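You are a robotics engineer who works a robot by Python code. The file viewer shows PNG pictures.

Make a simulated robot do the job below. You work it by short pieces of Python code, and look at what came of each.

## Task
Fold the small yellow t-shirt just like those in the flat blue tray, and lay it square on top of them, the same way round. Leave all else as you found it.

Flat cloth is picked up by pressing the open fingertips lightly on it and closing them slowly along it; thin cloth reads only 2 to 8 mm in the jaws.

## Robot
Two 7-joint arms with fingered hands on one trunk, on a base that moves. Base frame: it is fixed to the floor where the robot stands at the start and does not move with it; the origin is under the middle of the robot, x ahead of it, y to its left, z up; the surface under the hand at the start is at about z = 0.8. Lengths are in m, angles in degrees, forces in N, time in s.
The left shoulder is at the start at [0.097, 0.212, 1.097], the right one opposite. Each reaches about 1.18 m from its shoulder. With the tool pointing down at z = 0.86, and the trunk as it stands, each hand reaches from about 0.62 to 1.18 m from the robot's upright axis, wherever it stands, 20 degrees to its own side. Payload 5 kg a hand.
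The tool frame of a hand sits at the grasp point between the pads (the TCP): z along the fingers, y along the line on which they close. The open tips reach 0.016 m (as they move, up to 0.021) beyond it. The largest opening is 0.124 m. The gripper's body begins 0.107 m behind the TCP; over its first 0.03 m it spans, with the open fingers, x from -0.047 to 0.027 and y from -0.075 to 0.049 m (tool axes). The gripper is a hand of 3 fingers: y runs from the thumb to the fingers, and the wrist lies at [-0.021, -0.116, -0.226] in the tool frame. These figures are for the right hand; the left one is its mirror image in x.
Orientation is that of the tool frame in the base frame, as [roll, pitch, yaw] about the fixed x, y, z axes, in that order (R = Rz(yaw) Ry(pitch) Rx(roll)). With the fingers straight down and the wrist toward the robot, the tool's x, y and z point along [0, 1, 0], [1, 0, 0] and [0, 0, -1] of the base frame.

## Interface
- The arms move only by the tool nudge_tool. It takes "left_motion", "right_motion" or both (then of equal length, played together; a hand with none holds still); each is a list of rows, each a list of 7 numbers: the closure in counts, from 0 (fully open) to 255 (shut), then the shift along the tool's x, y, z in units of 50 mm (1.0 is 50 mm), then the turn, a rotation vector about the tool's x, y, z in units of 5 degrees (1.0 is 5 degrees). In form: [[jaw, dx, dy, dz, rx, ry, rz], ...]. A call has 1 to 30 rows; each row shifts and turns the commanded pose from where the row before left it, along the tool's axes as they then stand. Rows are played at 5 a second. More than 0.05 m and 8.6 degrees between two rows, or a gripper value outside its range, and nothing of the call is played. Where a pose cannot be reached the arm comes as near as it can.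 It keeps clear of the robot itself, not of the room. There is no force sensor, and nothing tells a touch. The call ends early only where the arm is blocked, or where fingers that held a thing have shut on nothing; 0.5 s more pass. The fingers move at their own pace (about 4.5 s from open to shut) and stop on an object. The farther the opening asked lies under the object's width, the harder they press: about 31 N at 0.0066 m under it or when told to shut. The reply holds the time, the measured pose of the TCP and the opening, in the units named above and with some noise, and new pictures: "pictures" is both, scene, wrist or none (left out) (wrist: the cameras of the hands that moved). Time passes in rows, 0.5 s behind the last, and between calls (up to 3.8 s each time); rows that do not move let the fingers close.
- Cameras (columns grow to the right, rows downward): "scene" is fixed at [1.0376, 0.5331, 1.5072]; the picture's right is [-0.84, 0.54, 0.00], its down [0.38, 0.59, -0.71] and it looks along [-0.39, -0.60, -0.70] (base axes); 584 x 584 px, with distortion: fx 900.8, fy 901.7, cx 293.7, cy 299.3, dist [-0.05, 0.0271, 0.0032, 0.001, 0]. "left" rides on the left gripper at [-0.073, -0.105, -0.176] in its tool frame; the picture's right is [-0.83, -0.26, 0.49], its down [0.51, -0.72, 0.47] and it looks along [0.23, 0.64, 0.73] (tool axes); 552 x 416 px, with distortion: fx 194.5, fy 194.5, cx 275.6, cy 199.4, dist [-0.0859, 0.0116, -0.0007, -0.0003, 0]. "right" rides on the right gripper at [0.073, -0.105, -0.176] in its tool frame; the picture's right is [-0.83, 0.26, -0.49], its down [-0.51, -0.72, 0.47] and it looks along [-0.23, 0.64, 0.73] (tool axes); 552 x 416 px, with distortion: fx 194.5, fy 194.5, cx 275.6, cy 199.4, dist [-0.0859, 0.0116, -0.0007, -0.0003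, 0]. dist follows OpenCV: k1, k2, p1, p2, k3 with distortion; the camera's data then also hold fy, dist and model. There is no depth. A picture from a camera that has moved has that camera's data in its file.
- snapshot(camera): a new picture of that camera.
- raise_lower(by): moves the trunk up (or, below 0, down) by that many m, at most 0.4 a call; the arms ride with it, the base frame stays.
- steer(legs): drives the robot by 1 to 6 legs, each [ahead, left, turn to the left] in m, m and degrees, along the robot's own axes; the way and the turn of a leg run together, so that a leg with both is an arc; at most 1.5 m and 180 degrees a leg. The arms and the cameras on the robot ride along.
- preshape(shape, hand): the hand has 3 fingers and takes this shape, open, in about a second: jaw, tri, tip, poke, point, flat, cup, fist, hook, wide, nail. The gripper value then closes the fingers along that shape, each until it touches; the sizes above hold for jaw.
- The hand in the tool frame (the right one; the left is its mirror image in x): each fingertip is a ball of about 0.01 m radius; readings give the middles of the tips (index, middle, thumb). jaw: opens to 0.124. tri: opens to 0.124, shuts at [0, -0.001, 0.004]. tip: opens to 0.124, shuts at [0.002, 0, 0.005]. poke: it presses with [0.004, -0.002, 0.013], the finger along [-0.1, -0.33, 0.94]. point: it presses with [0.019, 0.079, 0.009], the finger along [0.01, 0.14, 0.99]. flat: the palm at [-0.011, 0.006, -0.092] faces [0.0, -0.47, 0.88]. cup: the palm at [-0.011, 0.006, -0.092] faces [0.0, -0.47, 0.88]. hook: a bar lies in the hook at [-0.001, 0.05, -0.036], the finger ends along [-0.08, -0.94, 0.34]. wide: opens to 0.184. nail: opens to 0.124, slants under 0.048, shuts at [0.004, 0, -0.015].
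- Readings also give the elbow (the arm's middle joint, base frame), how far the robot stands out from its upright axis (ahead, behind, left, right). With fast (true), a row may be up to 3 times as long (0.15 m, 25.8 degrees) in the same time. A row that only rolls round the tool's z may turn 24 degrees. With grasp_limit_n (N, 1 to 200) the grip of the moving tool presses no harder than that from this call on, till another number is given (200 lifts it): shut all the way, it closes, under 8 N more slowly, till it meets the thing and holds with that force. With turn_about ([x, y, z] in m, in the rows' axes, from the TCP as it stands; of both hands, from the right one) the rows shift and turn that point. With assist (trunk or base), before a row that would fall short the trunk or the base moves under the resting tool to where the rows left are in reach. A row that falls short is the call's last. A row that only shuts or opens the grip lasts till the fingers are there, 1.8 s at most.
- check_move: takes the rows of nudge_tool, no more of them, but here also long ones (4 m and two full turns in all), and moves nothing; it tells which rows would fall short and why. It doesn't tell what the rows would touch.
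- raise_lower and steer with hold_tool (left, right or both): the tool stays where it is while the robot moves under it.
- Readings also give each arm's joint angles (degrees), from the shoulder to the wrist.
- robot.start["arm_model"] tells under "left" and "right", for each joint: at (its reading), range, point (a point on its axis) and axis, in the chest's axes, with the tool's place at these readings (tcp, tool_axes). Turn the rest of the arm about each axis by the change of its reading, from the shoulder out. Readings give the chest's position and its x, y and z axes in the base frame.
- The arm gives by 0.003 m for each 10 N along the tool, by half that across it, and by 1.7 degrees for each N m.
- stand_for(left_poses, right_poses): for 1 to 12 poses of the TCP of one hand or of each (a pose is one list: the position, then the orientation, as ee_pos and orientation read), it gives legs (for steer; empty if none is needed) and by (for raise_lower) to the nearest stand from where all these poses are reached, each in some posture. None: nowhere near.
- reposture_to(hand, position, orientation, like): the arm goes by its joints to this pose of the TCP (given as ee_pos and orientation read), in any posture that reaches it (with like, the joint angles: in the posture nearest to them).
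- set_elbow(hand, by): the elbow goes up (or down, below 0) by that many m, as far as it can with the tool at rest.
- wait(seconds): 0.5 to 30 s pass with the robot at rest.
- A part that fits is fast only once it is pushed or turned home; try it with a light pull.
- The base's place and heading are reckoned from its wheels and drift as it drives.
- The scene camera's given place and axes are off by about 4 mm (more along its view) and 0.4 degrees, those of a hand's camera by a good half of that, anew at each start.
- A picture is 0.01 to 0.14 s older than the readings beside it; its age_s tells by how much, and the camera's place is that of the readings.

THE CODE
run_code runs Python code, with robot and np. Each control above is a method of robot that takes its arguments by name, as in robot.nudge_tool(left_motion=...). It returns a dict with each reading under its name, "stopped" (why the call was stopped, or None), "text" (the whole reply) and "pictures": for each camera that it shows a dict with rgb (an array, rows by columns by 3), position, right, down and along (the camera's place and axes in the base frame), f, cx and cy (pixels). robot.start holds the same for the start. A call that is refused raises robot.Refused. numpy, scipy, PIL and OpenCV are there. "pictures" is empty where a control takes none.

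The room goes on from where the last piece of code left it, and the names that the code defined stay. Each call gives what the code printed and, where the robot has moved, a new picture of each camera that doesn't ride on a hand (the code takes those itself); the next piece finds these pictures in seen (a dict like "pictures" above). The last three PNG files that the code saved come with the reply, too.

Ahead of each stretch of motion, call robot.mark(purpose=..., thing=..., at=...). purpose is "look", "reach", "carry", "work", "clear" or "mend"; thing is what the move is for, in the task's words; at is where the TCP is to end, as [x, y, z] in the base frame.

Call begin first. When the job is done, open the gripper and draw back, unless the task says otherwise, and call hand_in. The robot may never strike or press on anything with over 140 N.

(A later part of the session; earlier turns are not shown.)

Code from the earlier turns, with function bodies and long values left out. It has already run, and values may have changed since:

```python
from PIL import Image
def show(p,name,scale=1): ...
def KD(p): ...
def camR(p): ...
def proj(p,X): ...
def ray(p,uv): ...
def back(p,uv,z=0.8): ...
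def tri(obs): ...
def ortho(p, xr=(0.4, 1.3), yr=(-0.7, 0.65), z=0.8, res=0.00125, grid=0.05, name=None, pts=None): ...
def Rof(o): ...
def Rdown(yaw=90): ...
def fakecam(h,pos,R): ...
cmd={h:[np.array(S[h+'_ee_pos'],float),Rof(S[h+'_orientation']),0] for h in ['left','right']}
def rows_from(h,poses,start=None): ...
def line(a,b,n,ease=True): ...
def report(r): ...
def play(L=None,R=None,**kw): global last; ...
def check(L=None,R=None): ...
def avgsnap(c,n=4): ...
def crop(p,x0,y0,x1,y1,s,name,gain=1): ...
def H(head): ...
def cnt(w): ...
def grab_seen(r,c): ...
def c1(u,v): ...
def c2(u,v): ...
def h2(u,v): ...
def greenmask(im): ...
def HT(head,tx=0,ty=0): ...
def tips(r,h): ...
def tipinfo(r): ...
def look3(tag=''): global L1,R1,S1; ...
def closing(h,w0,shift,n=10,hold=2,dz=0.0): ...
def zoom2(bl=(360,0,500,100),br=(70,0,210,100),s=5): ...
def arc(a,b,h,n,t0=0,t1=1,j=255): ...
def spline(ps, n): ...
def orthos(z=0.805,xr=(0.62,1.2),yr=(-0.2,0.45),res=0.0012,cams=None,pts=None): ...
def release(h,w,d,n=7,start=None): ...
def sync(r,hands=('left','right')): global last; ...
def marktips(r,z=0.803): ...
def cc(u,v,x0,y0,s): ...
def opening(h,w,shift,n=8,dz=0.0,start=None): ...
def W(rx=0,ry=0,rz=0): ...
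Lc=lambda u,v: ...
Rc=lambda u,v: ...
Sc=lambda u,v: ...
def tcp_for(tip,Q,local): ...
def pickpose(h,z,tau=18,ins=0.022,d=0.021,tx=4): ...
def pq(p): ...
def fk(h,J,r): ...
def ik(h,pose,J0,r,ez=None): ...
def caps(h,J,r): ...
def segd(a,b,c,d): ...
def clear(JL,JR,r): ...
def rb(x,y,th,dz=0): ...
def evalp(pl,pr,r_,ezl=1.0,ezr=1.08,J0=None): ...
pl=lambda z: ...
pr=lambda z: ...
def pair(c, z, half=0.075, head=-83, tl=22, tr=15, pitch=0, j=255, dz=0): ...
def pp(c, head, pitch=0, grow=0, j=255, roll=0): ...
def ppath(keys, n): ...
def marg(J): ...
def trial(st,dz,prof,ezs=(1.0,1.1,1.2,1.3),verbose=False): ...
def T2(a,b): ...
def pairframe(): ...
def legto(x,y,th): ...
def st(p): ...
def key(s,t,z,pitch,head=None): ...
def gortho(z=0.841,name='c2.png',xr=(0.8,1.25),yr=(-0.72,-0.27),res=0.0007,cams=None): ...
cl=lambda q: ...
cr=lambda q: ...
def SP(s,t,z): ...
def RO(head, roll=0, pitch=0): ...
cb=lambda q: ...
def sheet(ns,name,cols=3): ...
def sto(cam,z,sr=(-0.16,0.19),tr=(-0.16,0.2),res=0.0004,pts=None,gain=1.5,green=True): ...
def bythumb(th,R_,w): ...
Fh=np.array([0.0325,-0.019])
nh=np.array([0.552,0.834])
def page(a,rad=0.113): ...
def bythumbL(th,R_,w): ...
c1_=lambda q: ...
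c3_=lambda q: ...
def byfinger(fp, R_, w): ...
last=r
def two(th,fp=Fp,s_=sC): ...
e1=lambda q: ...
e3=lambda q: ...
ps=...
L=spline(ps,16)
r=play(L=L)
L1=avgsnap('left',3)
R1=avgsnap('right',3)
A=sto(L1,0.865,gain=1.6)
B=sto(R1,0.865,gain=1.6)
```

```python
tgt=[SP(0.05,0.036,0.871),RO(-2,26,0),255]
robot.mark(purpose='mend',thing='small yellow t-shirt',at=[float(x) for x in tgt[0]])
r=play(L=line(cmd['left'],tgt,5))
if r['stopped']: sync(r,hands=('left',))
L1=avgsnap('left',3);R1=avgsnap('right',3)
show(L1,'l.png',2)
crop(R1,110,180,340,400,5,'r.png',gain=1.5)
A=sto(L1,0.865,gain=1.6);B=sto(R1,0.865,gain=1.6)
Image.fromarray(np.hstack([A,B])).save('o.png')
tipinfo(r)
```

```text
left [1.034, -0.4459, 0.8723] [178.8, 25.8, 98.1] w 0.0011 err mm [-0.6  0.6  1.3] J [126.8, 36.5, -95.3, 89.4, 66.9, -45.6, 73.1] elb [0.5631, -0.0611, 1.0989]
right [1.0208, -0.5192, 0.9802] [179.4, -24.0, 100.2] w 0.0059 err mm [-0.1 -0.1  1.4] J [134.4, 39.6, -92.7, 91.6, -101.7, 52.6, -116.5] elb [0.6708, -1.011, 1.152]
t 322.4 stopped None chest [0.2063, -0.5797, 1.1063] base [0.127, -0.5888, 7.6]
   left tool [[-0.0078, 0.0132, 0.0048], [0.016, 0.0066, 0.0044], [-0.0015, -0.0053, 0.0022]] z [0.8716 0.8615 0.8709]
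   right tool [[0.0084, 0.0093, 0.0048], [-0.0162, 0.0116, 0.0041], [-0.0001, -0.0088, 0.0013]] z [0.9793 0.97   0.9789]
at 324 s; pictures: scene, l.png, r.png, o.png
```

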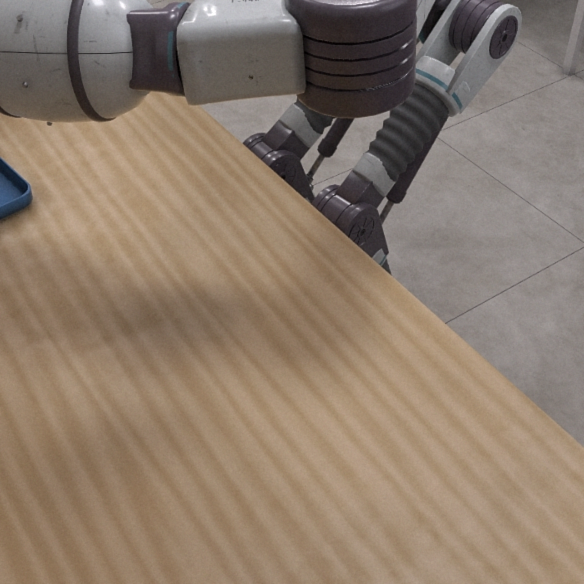

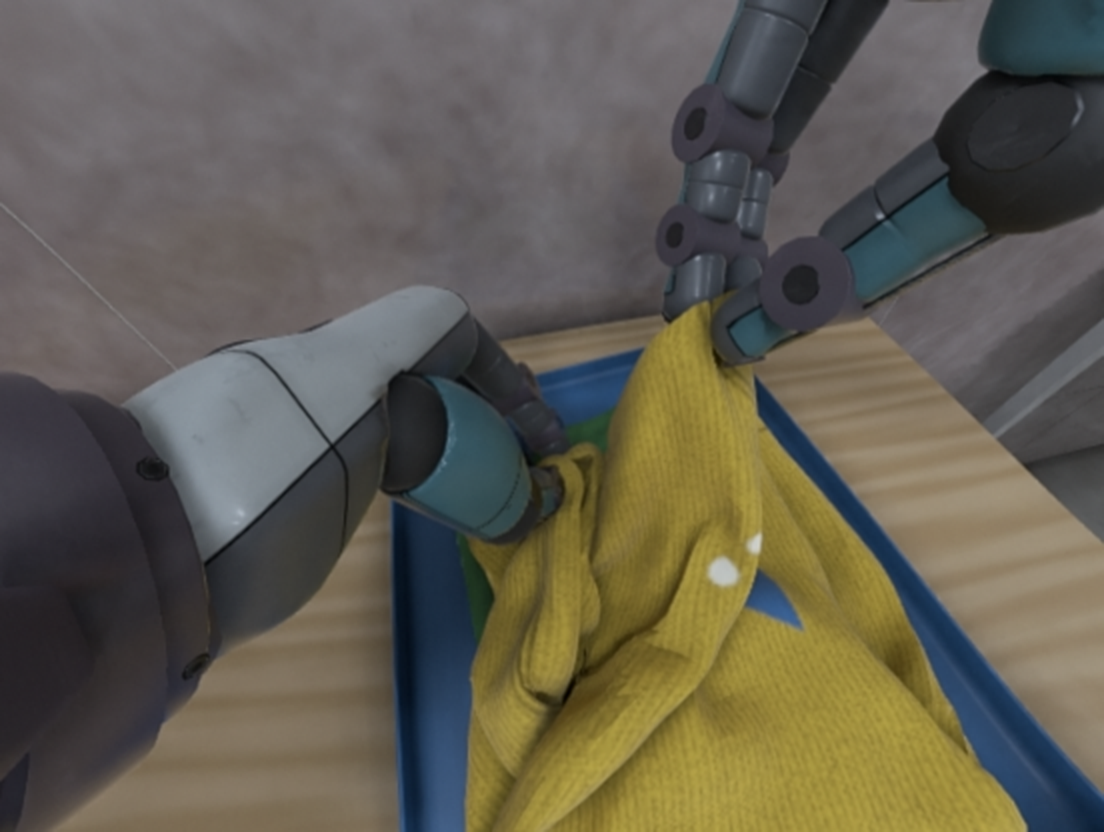

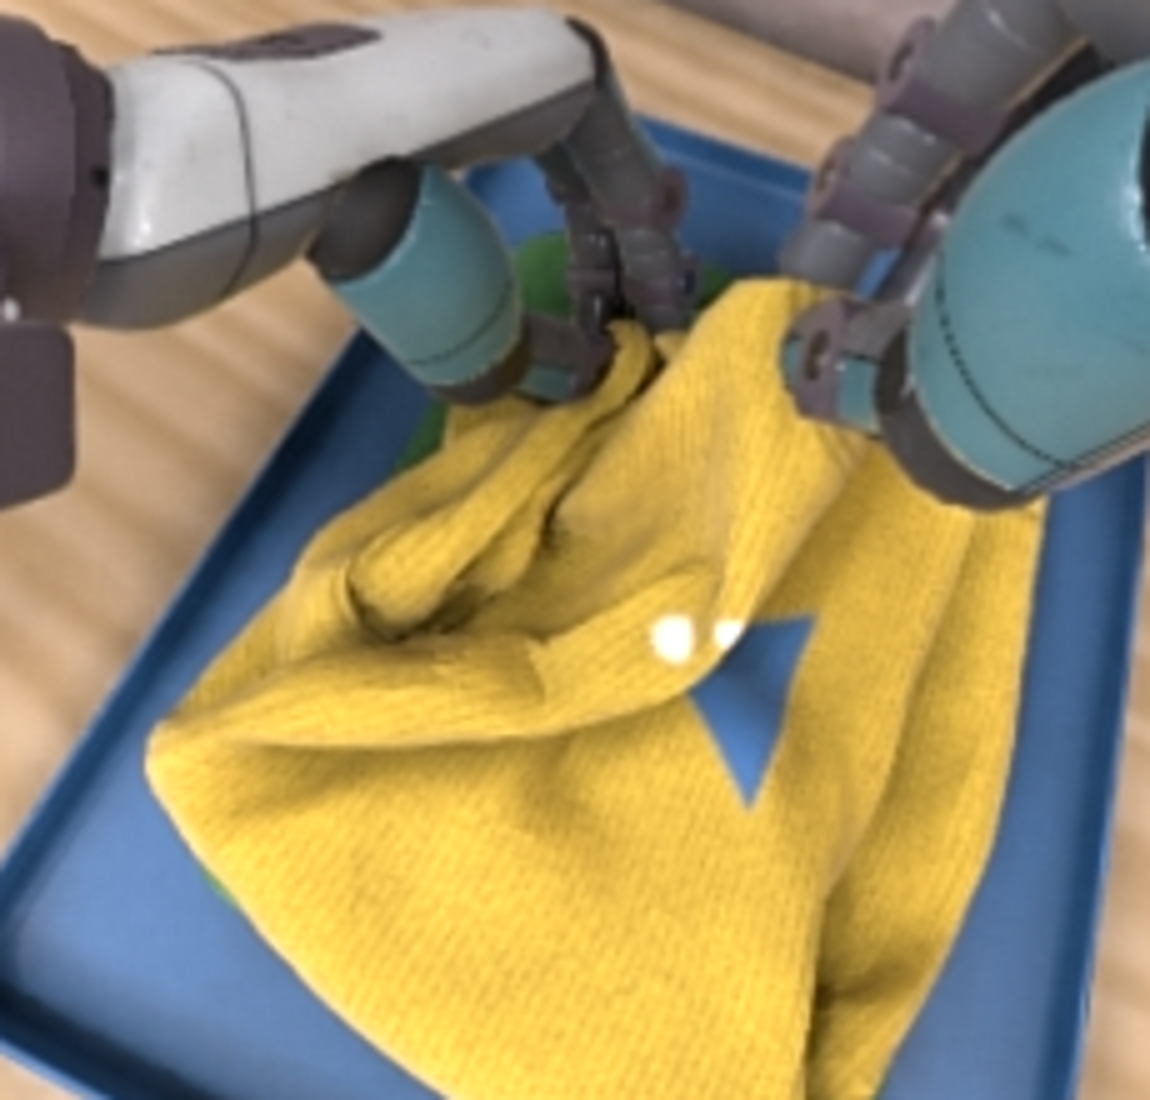

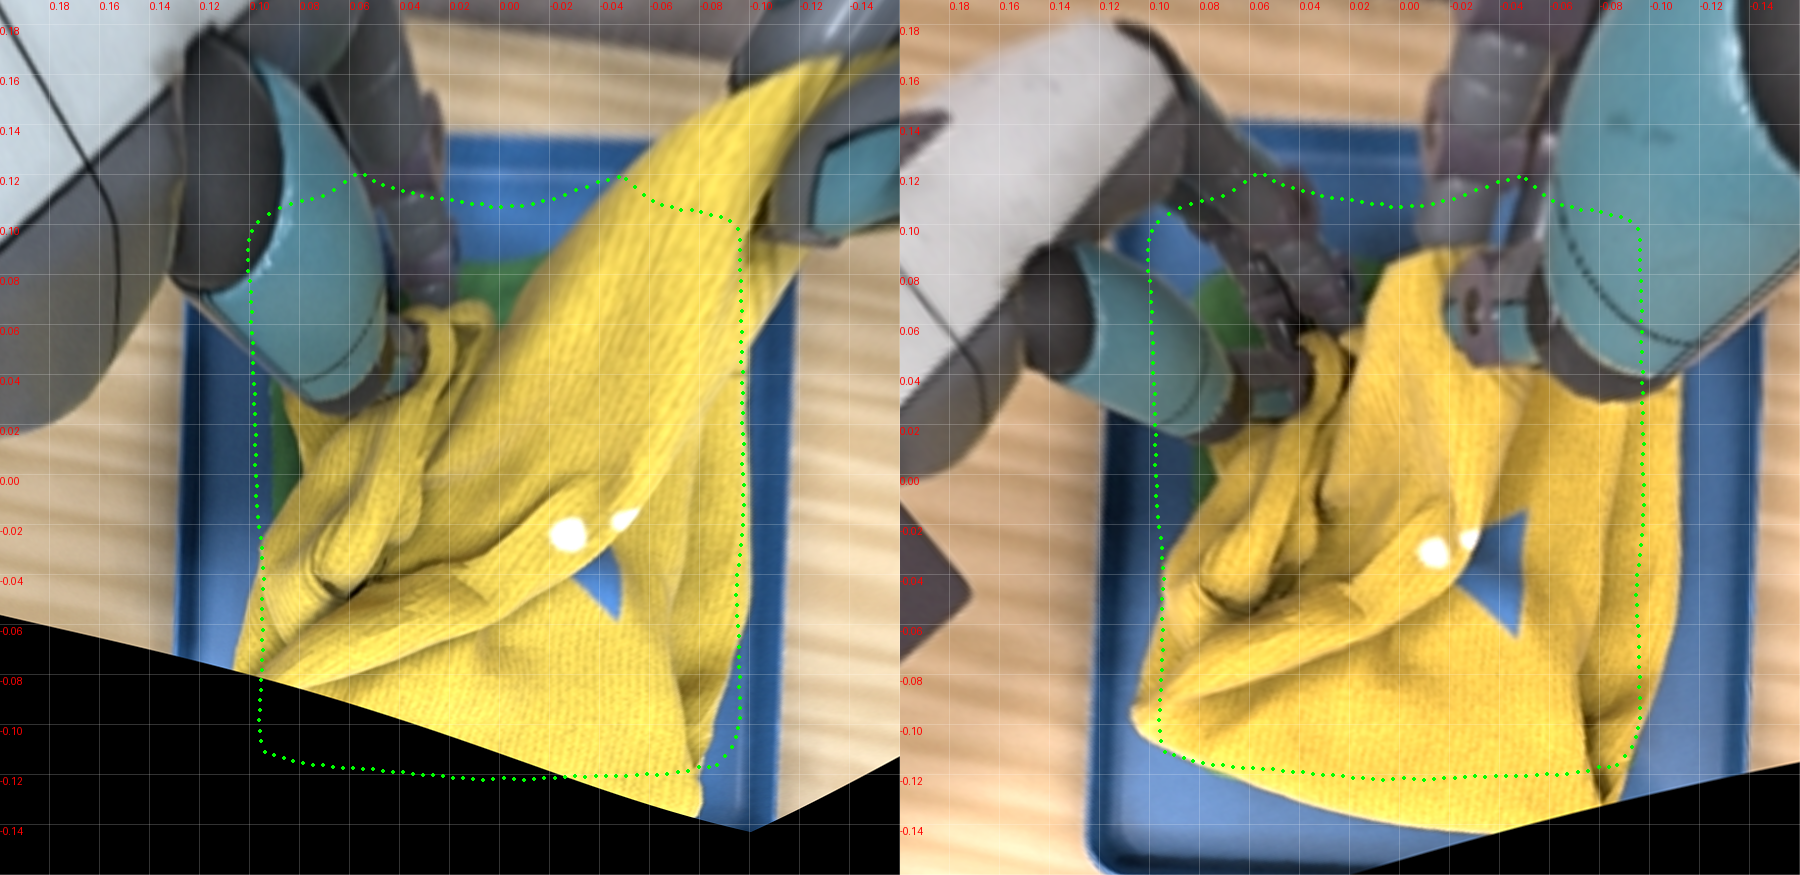

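```python
p=cmd['left']
up=[SP(0.045,0.075,0.925),RO(-2,24,0),cnt(0.034)]
out=[SP(0.0,0.16,0.97),RO(-6,16,0),cnt(0.034)]
print(evalp(out,cmd['right'],last,1.11,1.15)[2])
robot.mark(purpose='clear',thing='small yellow t-shirt',at=[float(x) for x in out[0]])
L=[[p[0],p[1],cnt(w)] for w in (0.012,0.02,0.028,0.034,0.034,0.034)]
L+=spline([[p[0],p[1],cnt(0.034)],up,out],12)
r=play(L=L)
if r['stopped']: sync(r,hands=('left',))
L1=avgsnap('left',3);R1=avgsnap('right',3)
show(L1,'l.png',2)
crop(R1,110,180,340,400,5,'r.png',gain=1.5)
A=sto(L1,0.865,gain=1.6);B=sto(R1,0.865,gain=1.6)
Image.fromarray(np.hstack([A,B])).save('o.png')
tipinfo(r)
```

```text
JL [128.  48. -82.  99.  72. -62.  56.] JR [ 134.   40.  -92.   92. -102.   53. -116.] elL [0.49 0.01 1.11] elR [ 0.67 -1.01  1.15] err 0.000 0.000 [(0.145, 'fing', 'fing'), (0.149, 'cam', 'cam')]
left [0.962, -0.3334, 0.971] [178.3, 16.1, 94.3] w 0.0328 err mm [-0.8  0.3  1. ] J [137.5, 48.8, -95.6, 98.9, 76.4, -55.8, 58.7] elb [0.483, 0.0099, 1.158]
right [1.021, -0.5193, 0.9799] [179.6, -24.0, 100.2] w 0.0059 err mm [ 0.1 -0.2  1.1] J [134.6, 39.6, -92.6, 91.6, -101.6, 52.8, -116.5] elb [0.6711, -1.0112, 1.151]
t 329.6 stopped None chest [0.207, -0.5797, 1.1044] base [0.1269, -0.5888, 7.6]
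   left tool [[-0.009, 0.0259, 0.0047], [0.0166, 0.0269, 0.0047], [-0.0017, -0.0279, 0.0035]] z [0.9697 0.9626 0.9673]
   right tool [[0.0084, 0.0093, 0.0048], [-0.0162, 0.0116, 0.0041], [-0.0001, -0.0088, 0.0013]] z [0.979  0.9696 0.9786]
at 332 s; pictures: scene, l.png, r.png, o.png
```

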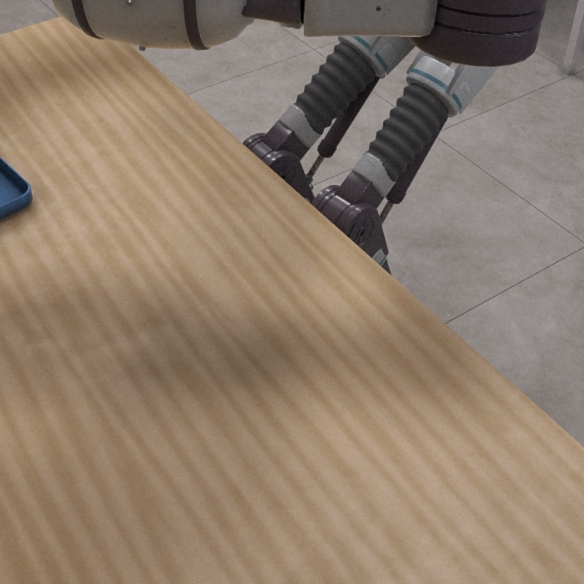

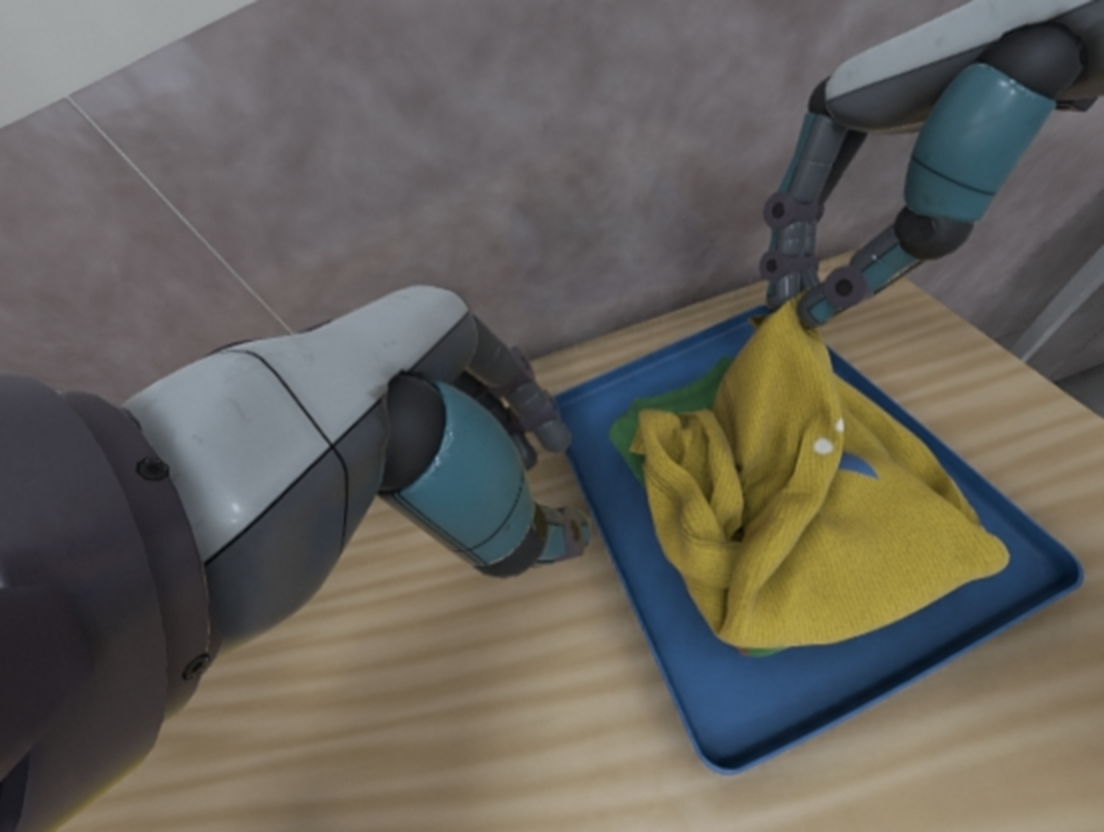

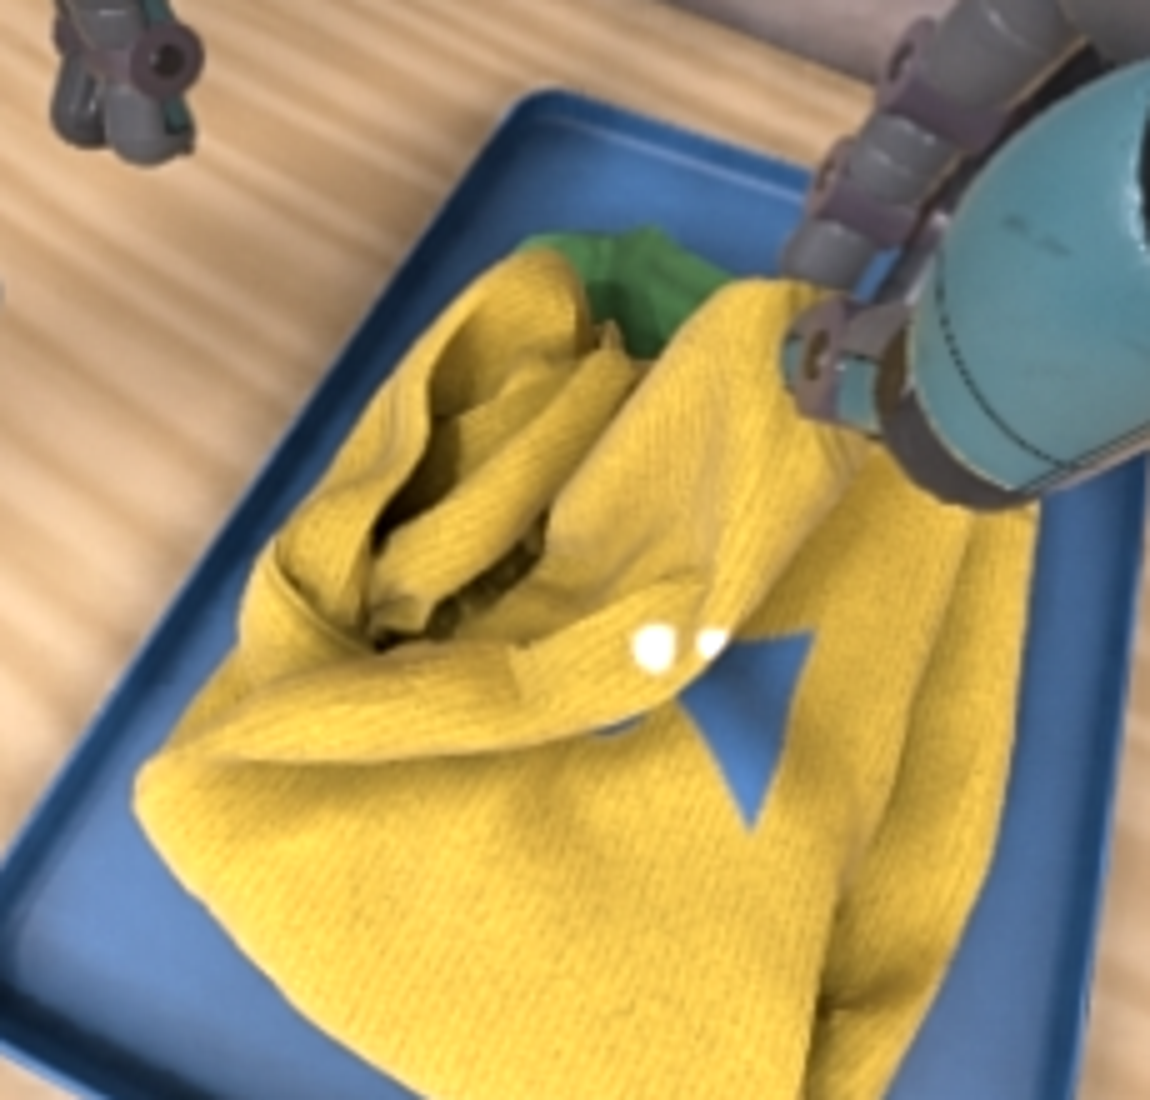

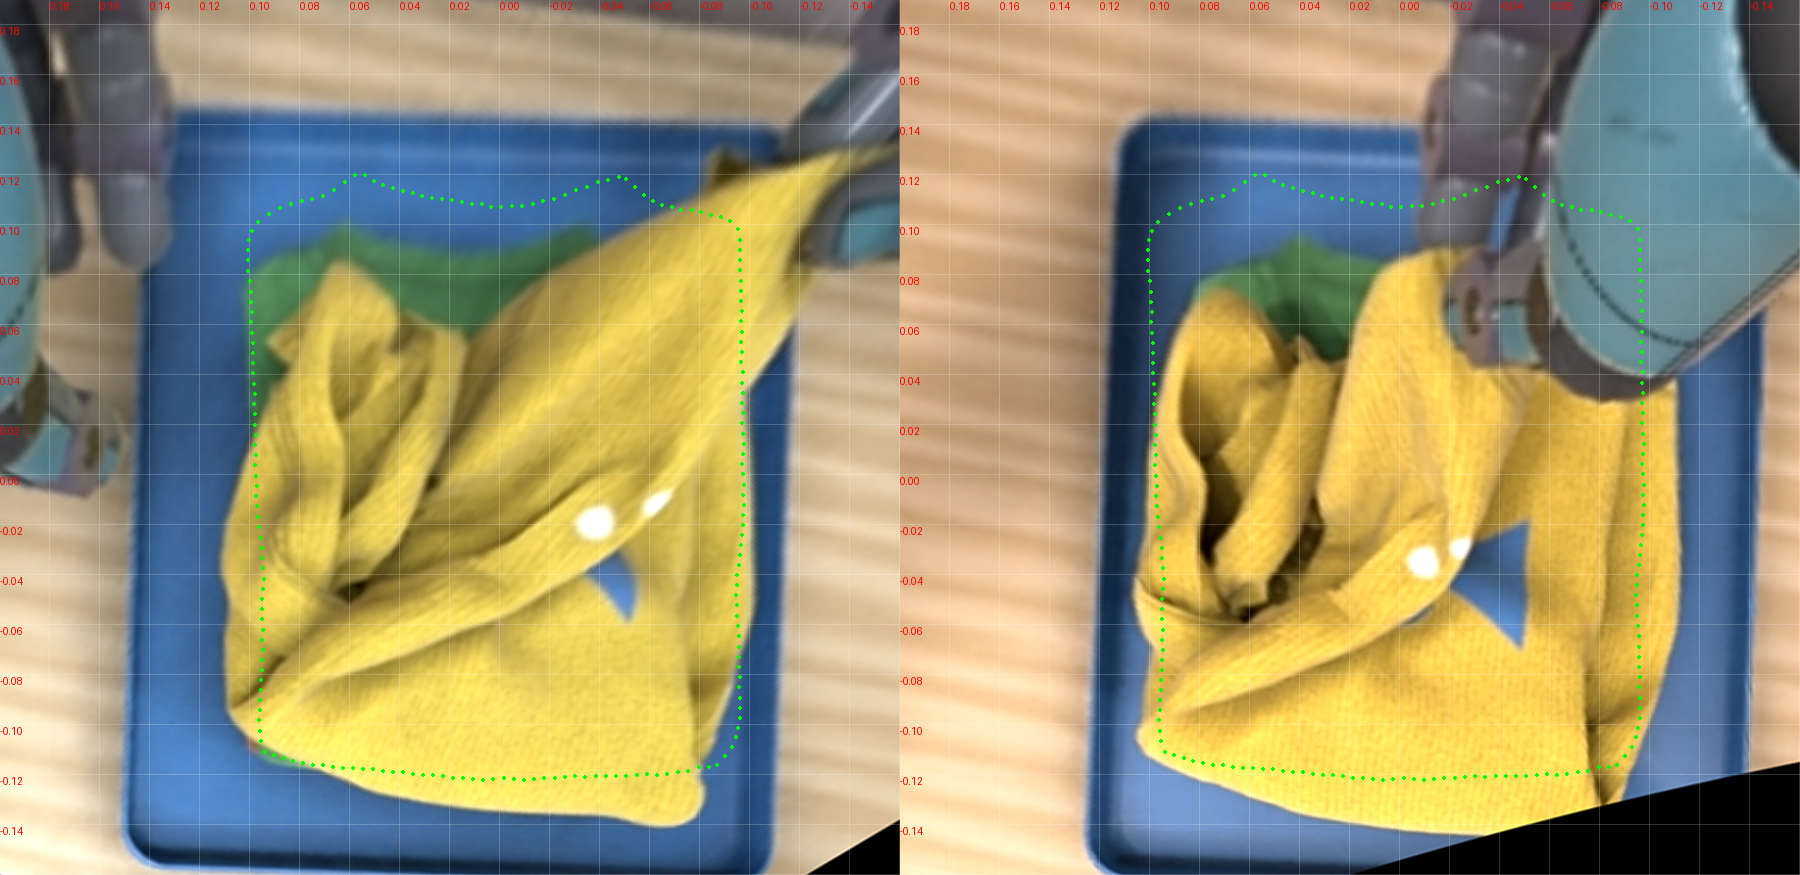

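```python
L1=avgsnap('left',5);R1=avgsnap('right',5)
crop(L1,295,180,425,340,7,'l.png',gain=1.6)
crop(R1,125,210,275,360,7,'r.png',gain=1.4)
```

```text
at 332 s; pictures: l.png, r.png
```

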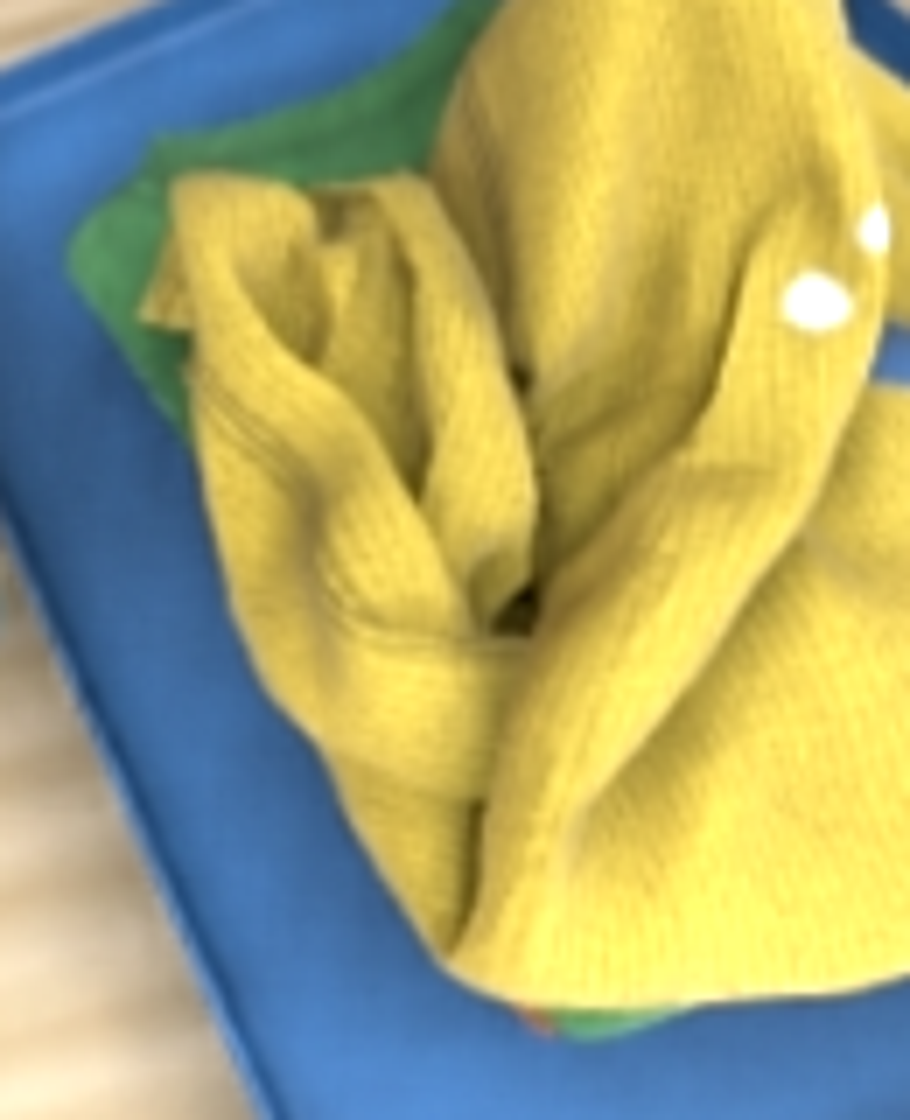

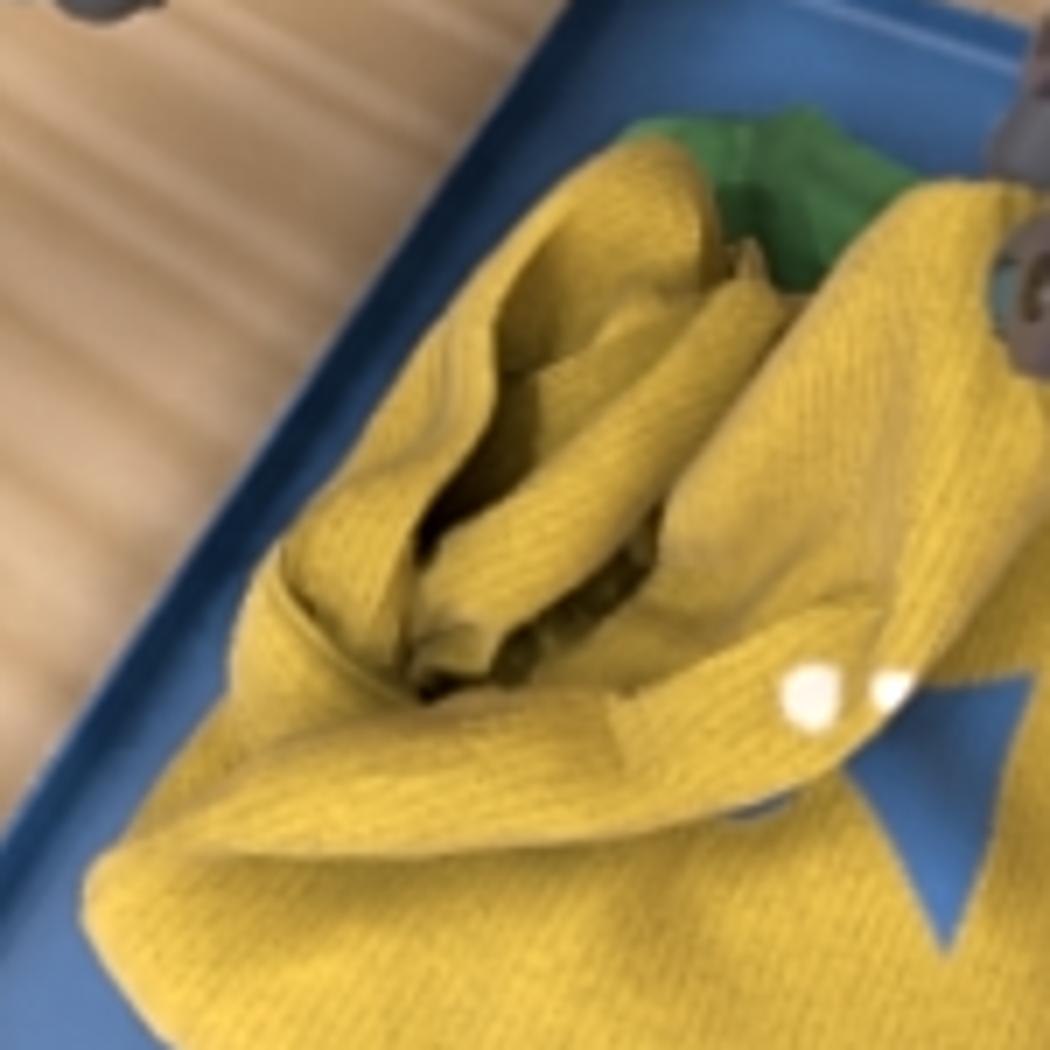

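```python
def TC(a,b,oa=(295,180,7),ob=(125,210,7)):
    pa=(oa[0]+(a[0]+.5)/oa[2]-.5,oa[1]+(a[1]+.5)/oa[2]-.5);pb=(ob[0]+(b[0]+.5)/ob[2]-.5,ob[1]+(b[1]+.5)/ob[2]-.5)
    p,e=tri([(L1,pa),(R1,pb)]); return np.r_[np.ravel(st(p)),p[2]].round(4),np.round(np.linalg.norm(e,axis=1),1)
for n,a,b in [('corner top',(195,180),(650,138)),('hem down',(310,205),(715,220)),('ridge end',(405,180),(760,285)),('edge mid',(330,385),(495,400)),('seam bend',(335,585),(280,560)),('seam in',(500,640),(400,700)),('ridge near',(490,570),(450,625)),('foldcorner',(455,965),(90,880)),('dot',(815,300),(812,695)),('green neck',(158,140),(805,108))]:
    print(n,*TC(a,b))
```

```text
corner top [0.065  0.0681 0.8869] [1.6 1.6]
hem down [0.0515 0.0467 0.8795] [0.4 0.4]
ridge end [0.0377 0.0289 0.8899] [1.8 1.9]
edge mid [-0.0008  0.0708  0.8899] [3.8 3.8]
seam bend [-0.0405  0.0928  0.8934] [6. 6.]
seam in [-0.0553  0.0663  0.8699] [4.2 4.2]
ridge near [-0.0423  0.0618  0.8753] [2.6 2.7]
foldcorner [-0.1001  0.1056  0.865 ] [5.1 5.1]
dot [-0.0366 -0.0122  0.9062] [3.8 4.1]
green neck [0.12   0.0526 0.8297] [2.1 2.1]
at 332 s; pictures: none, as the robot has not moved
```

```python
pics=[k for k,v_ in list(globals().items()) if isinstance(v_,dict) and 'rgb' in v_]
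print(pics)
S0_=robot.start['pictures']['scene']
crop(S0_,0,0,584,584,2,'s0.png')
print(Fh,nh)
import glob
print(sorted(glob.glob('*.png')))
```

```text
['fc', 'T1', 'L1', 'R1', 'S1', 'T', 'cam', 'La_', 'Ra_', 'Lb_', 'p0', 'Rb_', 'Lc_', 'Rc_', 'Ld_', 'Le_', 'Re_']
[ 0.0325 -0.019 ] [0.552 0.834]
['c1.png', 'c2.png', 'c3.png', 'l.png', 'left0.png', 'o.png', 'o_left.png', 'o_right.png', 'o_scene.png', 'o_t1.png', 'plan.png', 'r.png', 'right0.png', 's.png', 's0.png', 'scene0.png', 't1.png']
at 332 s; pictures: s0.png
```

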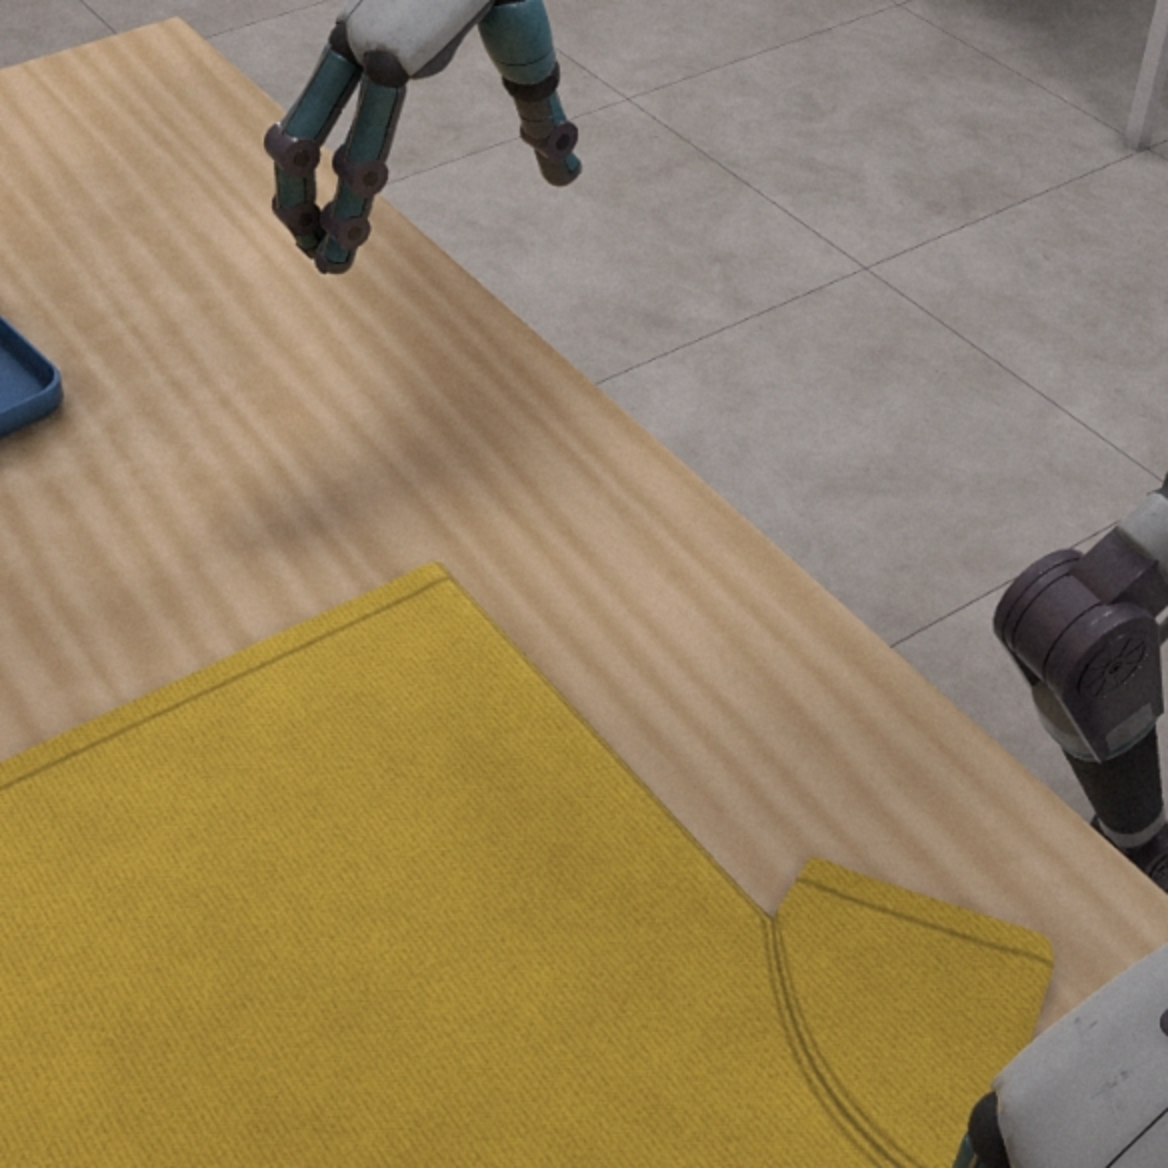

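View /plan.png

```text
The path /plan.png does not exist. Please provide a valid path.
```

```python
for n in ('plan.png','o_t1.png','o_left.png'):
    im=Image.open(n); print(n,im.size); im.save('v_'+n)
```

```text
plan.png (1104, 832)
o_t1.png (1084, 1001)
o_left.png (1080, 720)
at 332 s; pictures: v_plan.png, v_o_t1.png, v_o_left.png
```

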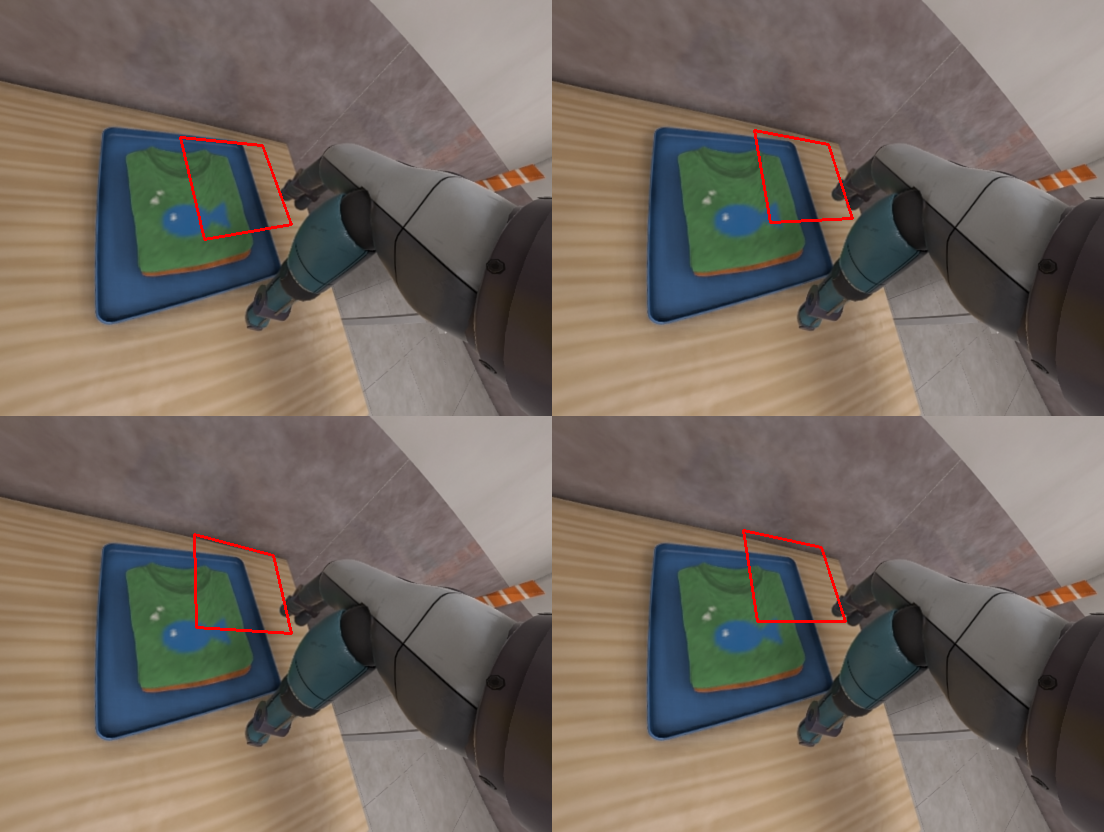

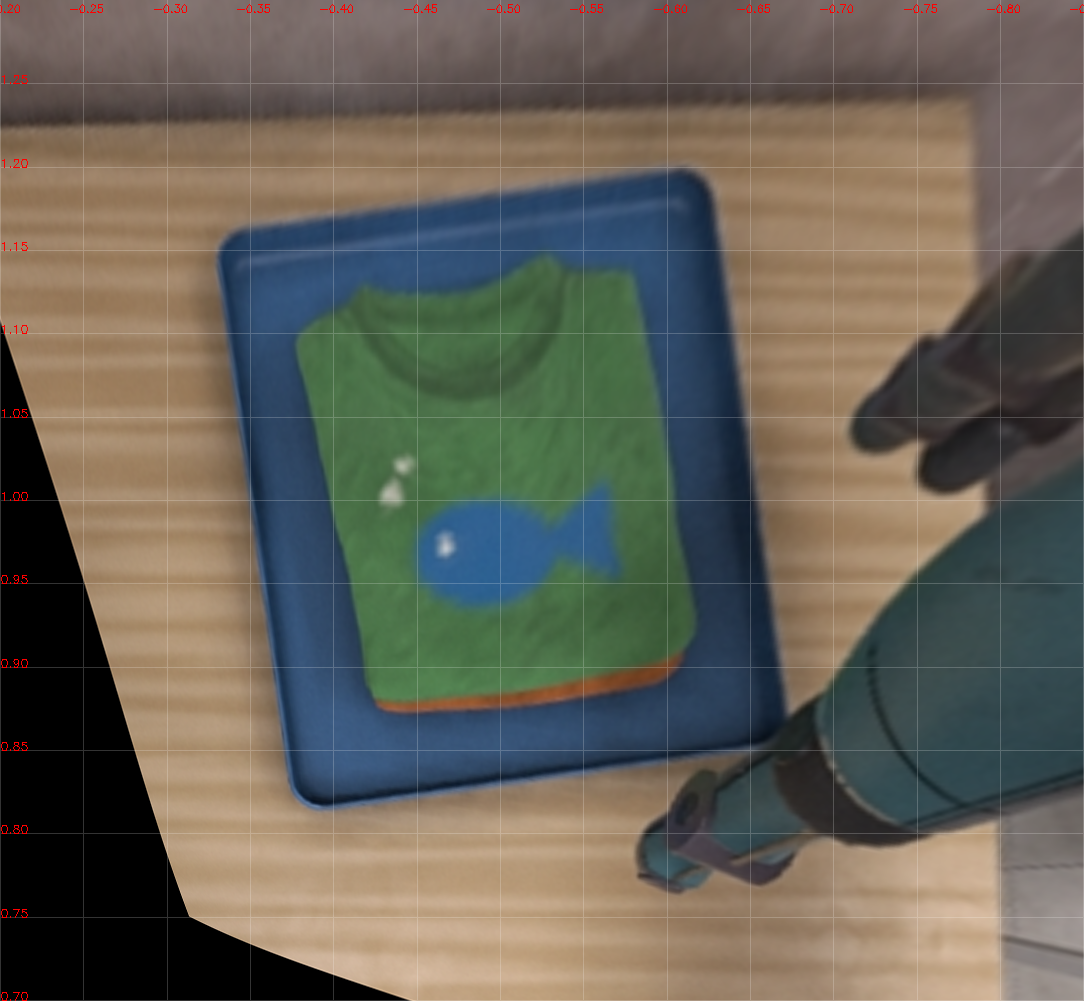

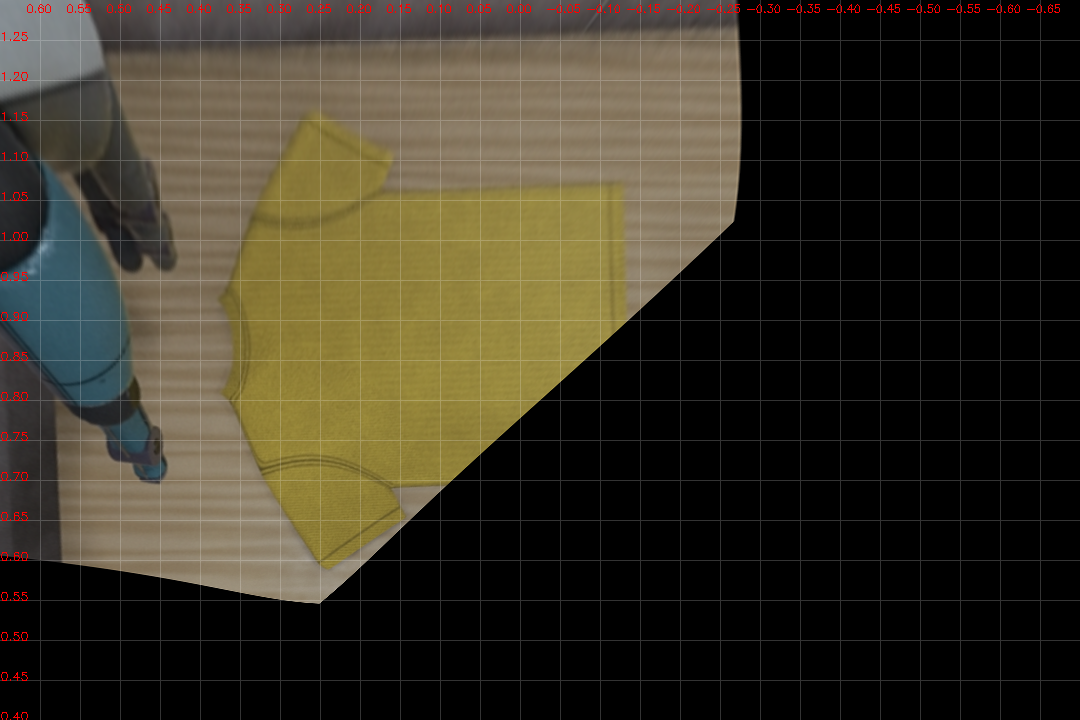

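```python
pg=page(118,0.12)
print(st(pg[0]),pg[0][2])
for hd,ro in ((-60,10),(-75,10),(-75,20),(-85,15)):
    for c in ((0.04,0.08,0.93),(0.04,0.075,0.872),(0.03,0.09,0.945),(0.05,0.015,0.87)):
        print(hd,ro,c,evalp([SP(*c),RO(hd,ro,0),100],pg,last,1.13,1.15)[2])
print([ (j['range']) for j in robot.start['arm_model']['left']['joints']] if 'joints' in robot.start['arm_model']['left'] else robot.start['arm_model']['left'])
```

```text
[ 0.0014 -0.066 ] 0.9659537111430712
-60 10 (0.04, 0.08, 0.93) JL [132.  37. -94.  77. 116. -48. -23.] JR [ 136.   46.  -97.   97. -101.   46. -113.] elL [ 0.56 -0.06  1.13] elR [ 0.64 -1.06  1.15] err 0.000 0.000 [(0.096, 'fing', 'fing'), (0.106, 'hand', 'fing')]
-60 10 (0.04, 0.075, 0.872) JL [ 132.   36. -103.   77.  121.  -41.  -27.] JR [ 136.   46.  -97.   97. -101.   46. -113.] elL [ 0.56 -0.06  1.13] elR [ 0.64 -1.06  1.15] err 0.000 0.000 [(0.089, 'fing', 'fing'), (0.092, 'hand', 'fing')]
-60 10 (0.03, 0.09, 0.945) JL [131.  39. -92.  79. 114. -50. -22.] JR [ 136.   46.  -97.   97. -101.   46. -113.] elL [ 0.55 -0.05  1.13] elR [ 0.64 -1.06  1.15] err 0.000 0.000 [(0.104, 'fing', 'fing'), (0.117, 'hand', 'fing')]
-60 10 (0.05, 0.015, 0.87) JL [ 132.   30. -103.   74.  120.  -40.  -24.] JR [ 136.   46.  -97.   97. -101.   46. -113.] elL [ 0.59 -0.1   1.13] elR [ 0.64 -1.06  1.15] err 0.000 0.000 [(0.043, 'hand', 'fing'), (0.047, 'fing', 'fing')]
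-75 10 (0.04, 0.08, 0.93) JL [131.  34. -95.  70. 129. -55. -46.] JR [ 136.   46.  -97.   97. -101.   46. -113.] elL [ 0.57 -0.08  1.13] elR [ 0.64 -1.06  1.15] err 0.000 0.000 [(0.091, 'fing', 'fing'), (0.102, 'hand', 'fing')]
-75 10 (0.04, 0.075, 0.872) JL [ 132.   33. -104.   71.  136.  -49.  -52.] JR [ 136.   46.  -97.   97. -101.   46. -113.] elL [ 0.58 -0.08  1.13] elR [ 0.64 -1.06  1.15] err 0.000 0.000 [(0.08, 'fing', 'fing'), (0.087, 'hand', 'fing')]
-75 10 (0.03, 0.09, 0.945) JL [131.  36. -93.  73. 127. -57. -44.] JR [ 136.   46.  -97.   97. -101.   46. -113.] elL [ 0.56 -0.06  1.13] elR [ 0.64 -1.06  1.15] err 0.000 0.000 [(0.1, 'fing', 'fing'), (0.114, 'hand', 'fing')]
-75 10 (0.05, 0.015, 0.87) JL [ 132.   27. -104.   67.  136.  -47.  -50.] JR [ 136.   46.  -97.   97. -101.   46. -113.] elL [ 0.61 -0.12  1.13] elR [ 0.64 -1.06  1.15] err 0.000 0.000 [(0.037, 'fing', 'fing'), (0.038, 'hand', 'fing')]
-75 20 (0.04, 0.08, 0.93) JL [ 132.   36. -100.   71.  145.  -49.  -57.] JR [ 136.   46.  -97.   97. -101.   46. -113.] elL [ 0.56 -0.06  1.13] elR [ 0.64 -1.06  1.15] err 0.000 0.000 [(0.1, 'fing', 'fing'), (0.116, 'hand', 'fing')]
-75 20 (0.04, 0.075, 0.872) JL [ 133.   35. -109.   70.  154.  -44.  -65.] JR [ 136.   46.  -97.   97. -101.   46. -113.] elL [ 0.57 -0.07  1.13] elR [ 0.64 -1.06  1.15] err 0.000 0.000 [(0.094, 'fing', 'fing'), (0.102, 'hand', 'fing')]
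-75 20 (0.03, 0.09, 0.945) JL [132.  38. -97.  73. 142. -50. -54.] JR [ 136.   46.  -97.   97. -101.   46. -113.] elL [ 0.55 -0.05  1.13] elR [ 0.64 -1.06  1.15] err 0.000 0.000 [(0.107, 'fing', 'fing'), (0.128, 'hand', 'fing')]
-75 20 (0.05, 0.015, 0.87) JL [ 132.   29. -109.   67.  155.  -42.  -64.] JR [ 136.   46.  -97.   97. -101.   46. -113.] elL [ 0.6  -0.11  1.13] elR [ 0.64 -1.06  1.15] err 0.000 0.000 [(0.047, 'fing', 'fing'), (0.052, 'hand', 'fing')]
-85 15 (0.04, 0.08, 0.93) JL [132.  33. -98.  66. 142. -59. -64.] JR [ 136.   46.  -97.   97. -101.   46. -113.] elL [ 0.58 -0.08  1.13] elR [ 0.64 -1.06  1.15] err 0.000 0.000 [(0.093, 'fing', 'fing'), (0.107, 'hand', 'fing')]
-85 15 (0.04, 0.075, 0.872) JL [ 132.   32. -107.   65.  150.  -54.  -71.] JR [ 136.   46.  -97.   97. -101.   46. -113.] elL [ 0.59 -0.09  1.13] elR [ 0.64 -1.06  1.15] err 0.000 0.000 [(0.082, 'fing', 'fing'), (0.092, 'hand', 'fing')]
-85 15 (0.03, 0.09, 0.945) JL [131.  35. -95.  68. 140. -60. -61.] JR [ 136.   46.  -97.   97. -101.   46. -113.] elL [ 0.57 -0.07  1.13] elR [ 0.64 -1.06  1.15] err 0.000 0.000 [(0.103, 'fing', 'fing'), (0.119, 'hand', 'fing')]
-85 15 (0.05, 0.015, 0.87) JL [ 132.   26. -108.   62.  151.  -52.  -70.] JR [ 136.   46.  -97.   97. -101.   46. -113.] elL [ 0.61 -0.13  1.13] elR [ 0.64 -1.06  1.15] err 0.000 0.000 [(0.036, 'fing', 'fing'), (0.042, 'hand', 'fing')]
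{'at': [81.03, 51.88, -16.5, 108.79, 52.28, -96.83, 25.17], 'range': [[-66.0, 170.0], [-23.0, 147.0], [-147.0, 147.0], [2.0, 144.0], [-164.0, 164.0], [-115.0, 115.0], [-172.0, 172.0]], 'point': [[0.02, 0.1279, 0.0], [0.02, 0.2117, 0.0], [0.1075, 0.3246, -0.0138], [0.325, 0.5818, -0.0133], [0.3718, 0.5472, 0.1204], [0.4181, 0.4213, 0.389], [0.4706, 0.4215, 0.3728]], 'axis': [[0.0, -1.0, 0.0], [0.156, 0.0, 0.9878], [-0.6098, -0.7867, 0.0963], [0.7008, -0.5919, -0.3982], [-0.1542, 0.4194, -0.8946], [-0.1222, -0.9066, -0.4039], [-0.9552, -0.0031, 0.2961]], 'slides': [False, False, False, False, False, False, False], 'tcp': [0.644, 0.4006, 0.2738], 'tool_axes': [[-0.004, 1.0, -0.0025], [0.8113, 0.0047, 0.5847], [0.5847, 0.0003, -0.8113]]}
at 332 s; pictures: none, as the robot has not moved
```

```python
pre=[SP(0.04,0.088,0.94),RO(-75,10,0),cnt(0.052)]
robot.mark(purpose='mend',thing='small yellow t-shirt',at=[float(x) for x in pre[0]])
n=14
L=line(cmd['left'],pre,n)
R=[page(98+(116-98)*(0.5-0.5*np.cos(np.pi*i/n)),0.12) for i in range(1,n+1)]
print(check(L=L,R=R)['text'][:200])
r=play(L=L,R=R)
if r['stopped']: sync(r)
L1=avgsnap('left',4);R1=avgsnap('right',4)
show(L1,'l.png',2);show(R1,'r.png',2)
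A=sto(L1,0.875,gain=1.6);B=sto(R1,0.875,gain=1.5)
Image.fromarray(np.hstack([A,B])).save('o.png')
tipinfo(r)
```

```text
every row is in reach
left fingertips at the last pose, as now bent (base frame): [[1.018, -0.424, 0.94], [1.041, -0.415, 0.939], [1.002, -0.373, 0.932]]
right fingertips at the last pose, as now bent (base frame): [[1.015, -0.541, 0.968], [1.02, -0.563, 0.957], [0.998, -0.552, 0.967]]
every row is in reach
left fingertips at the last pose, as now bent (base frame): [[1.018, -0.424, 0.94], [1.041, -0.415, 0.939], [1.002, -0.373, 0.932]]
right fingertips at the last pose, as now bent
left [1.0152, -0.3973, 0.9404] [170.4, 2.7, 25.3] w 0.0484 err mm [-0.1 -0.1  0.4] J [122.8, 34.2, -78.7, 70.1, 115.8, -62.9, -41.5] elb [0.574, -0.0749, 1.0821]
right [1.0067, -0.5522, 0.9686] [178.9, -28.3, 99.4] w 0.0056 err mm [-0.2 -0.   0.7] J [132.0, 45.4, -91.8, 96.4, -102.6, 48.7, -114.6] elb [0.6483, -1.053, 1.1351]
t 335.6 stopped None chest [0.2059, -0.5796, 1.108] base [0.127, -0.5888, 7.6]
   left tool [[-0.0088, 0.0364, 0.0046], [0.016, 0.0358, 0.0045], [-0.0003, -0.0366, 0.0038]] z [0.9423 0.9412 0.9306]
   right tool [[0.0084, 0.0093, 0.0048], [-0.0162, 0.0116, 0.0041], [-0.0001, -0.0088, 0.0013]] z [0.9685 0.9575 0.9673]
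at 338 s; pictures: scene, l.png, r.png, o.png
```

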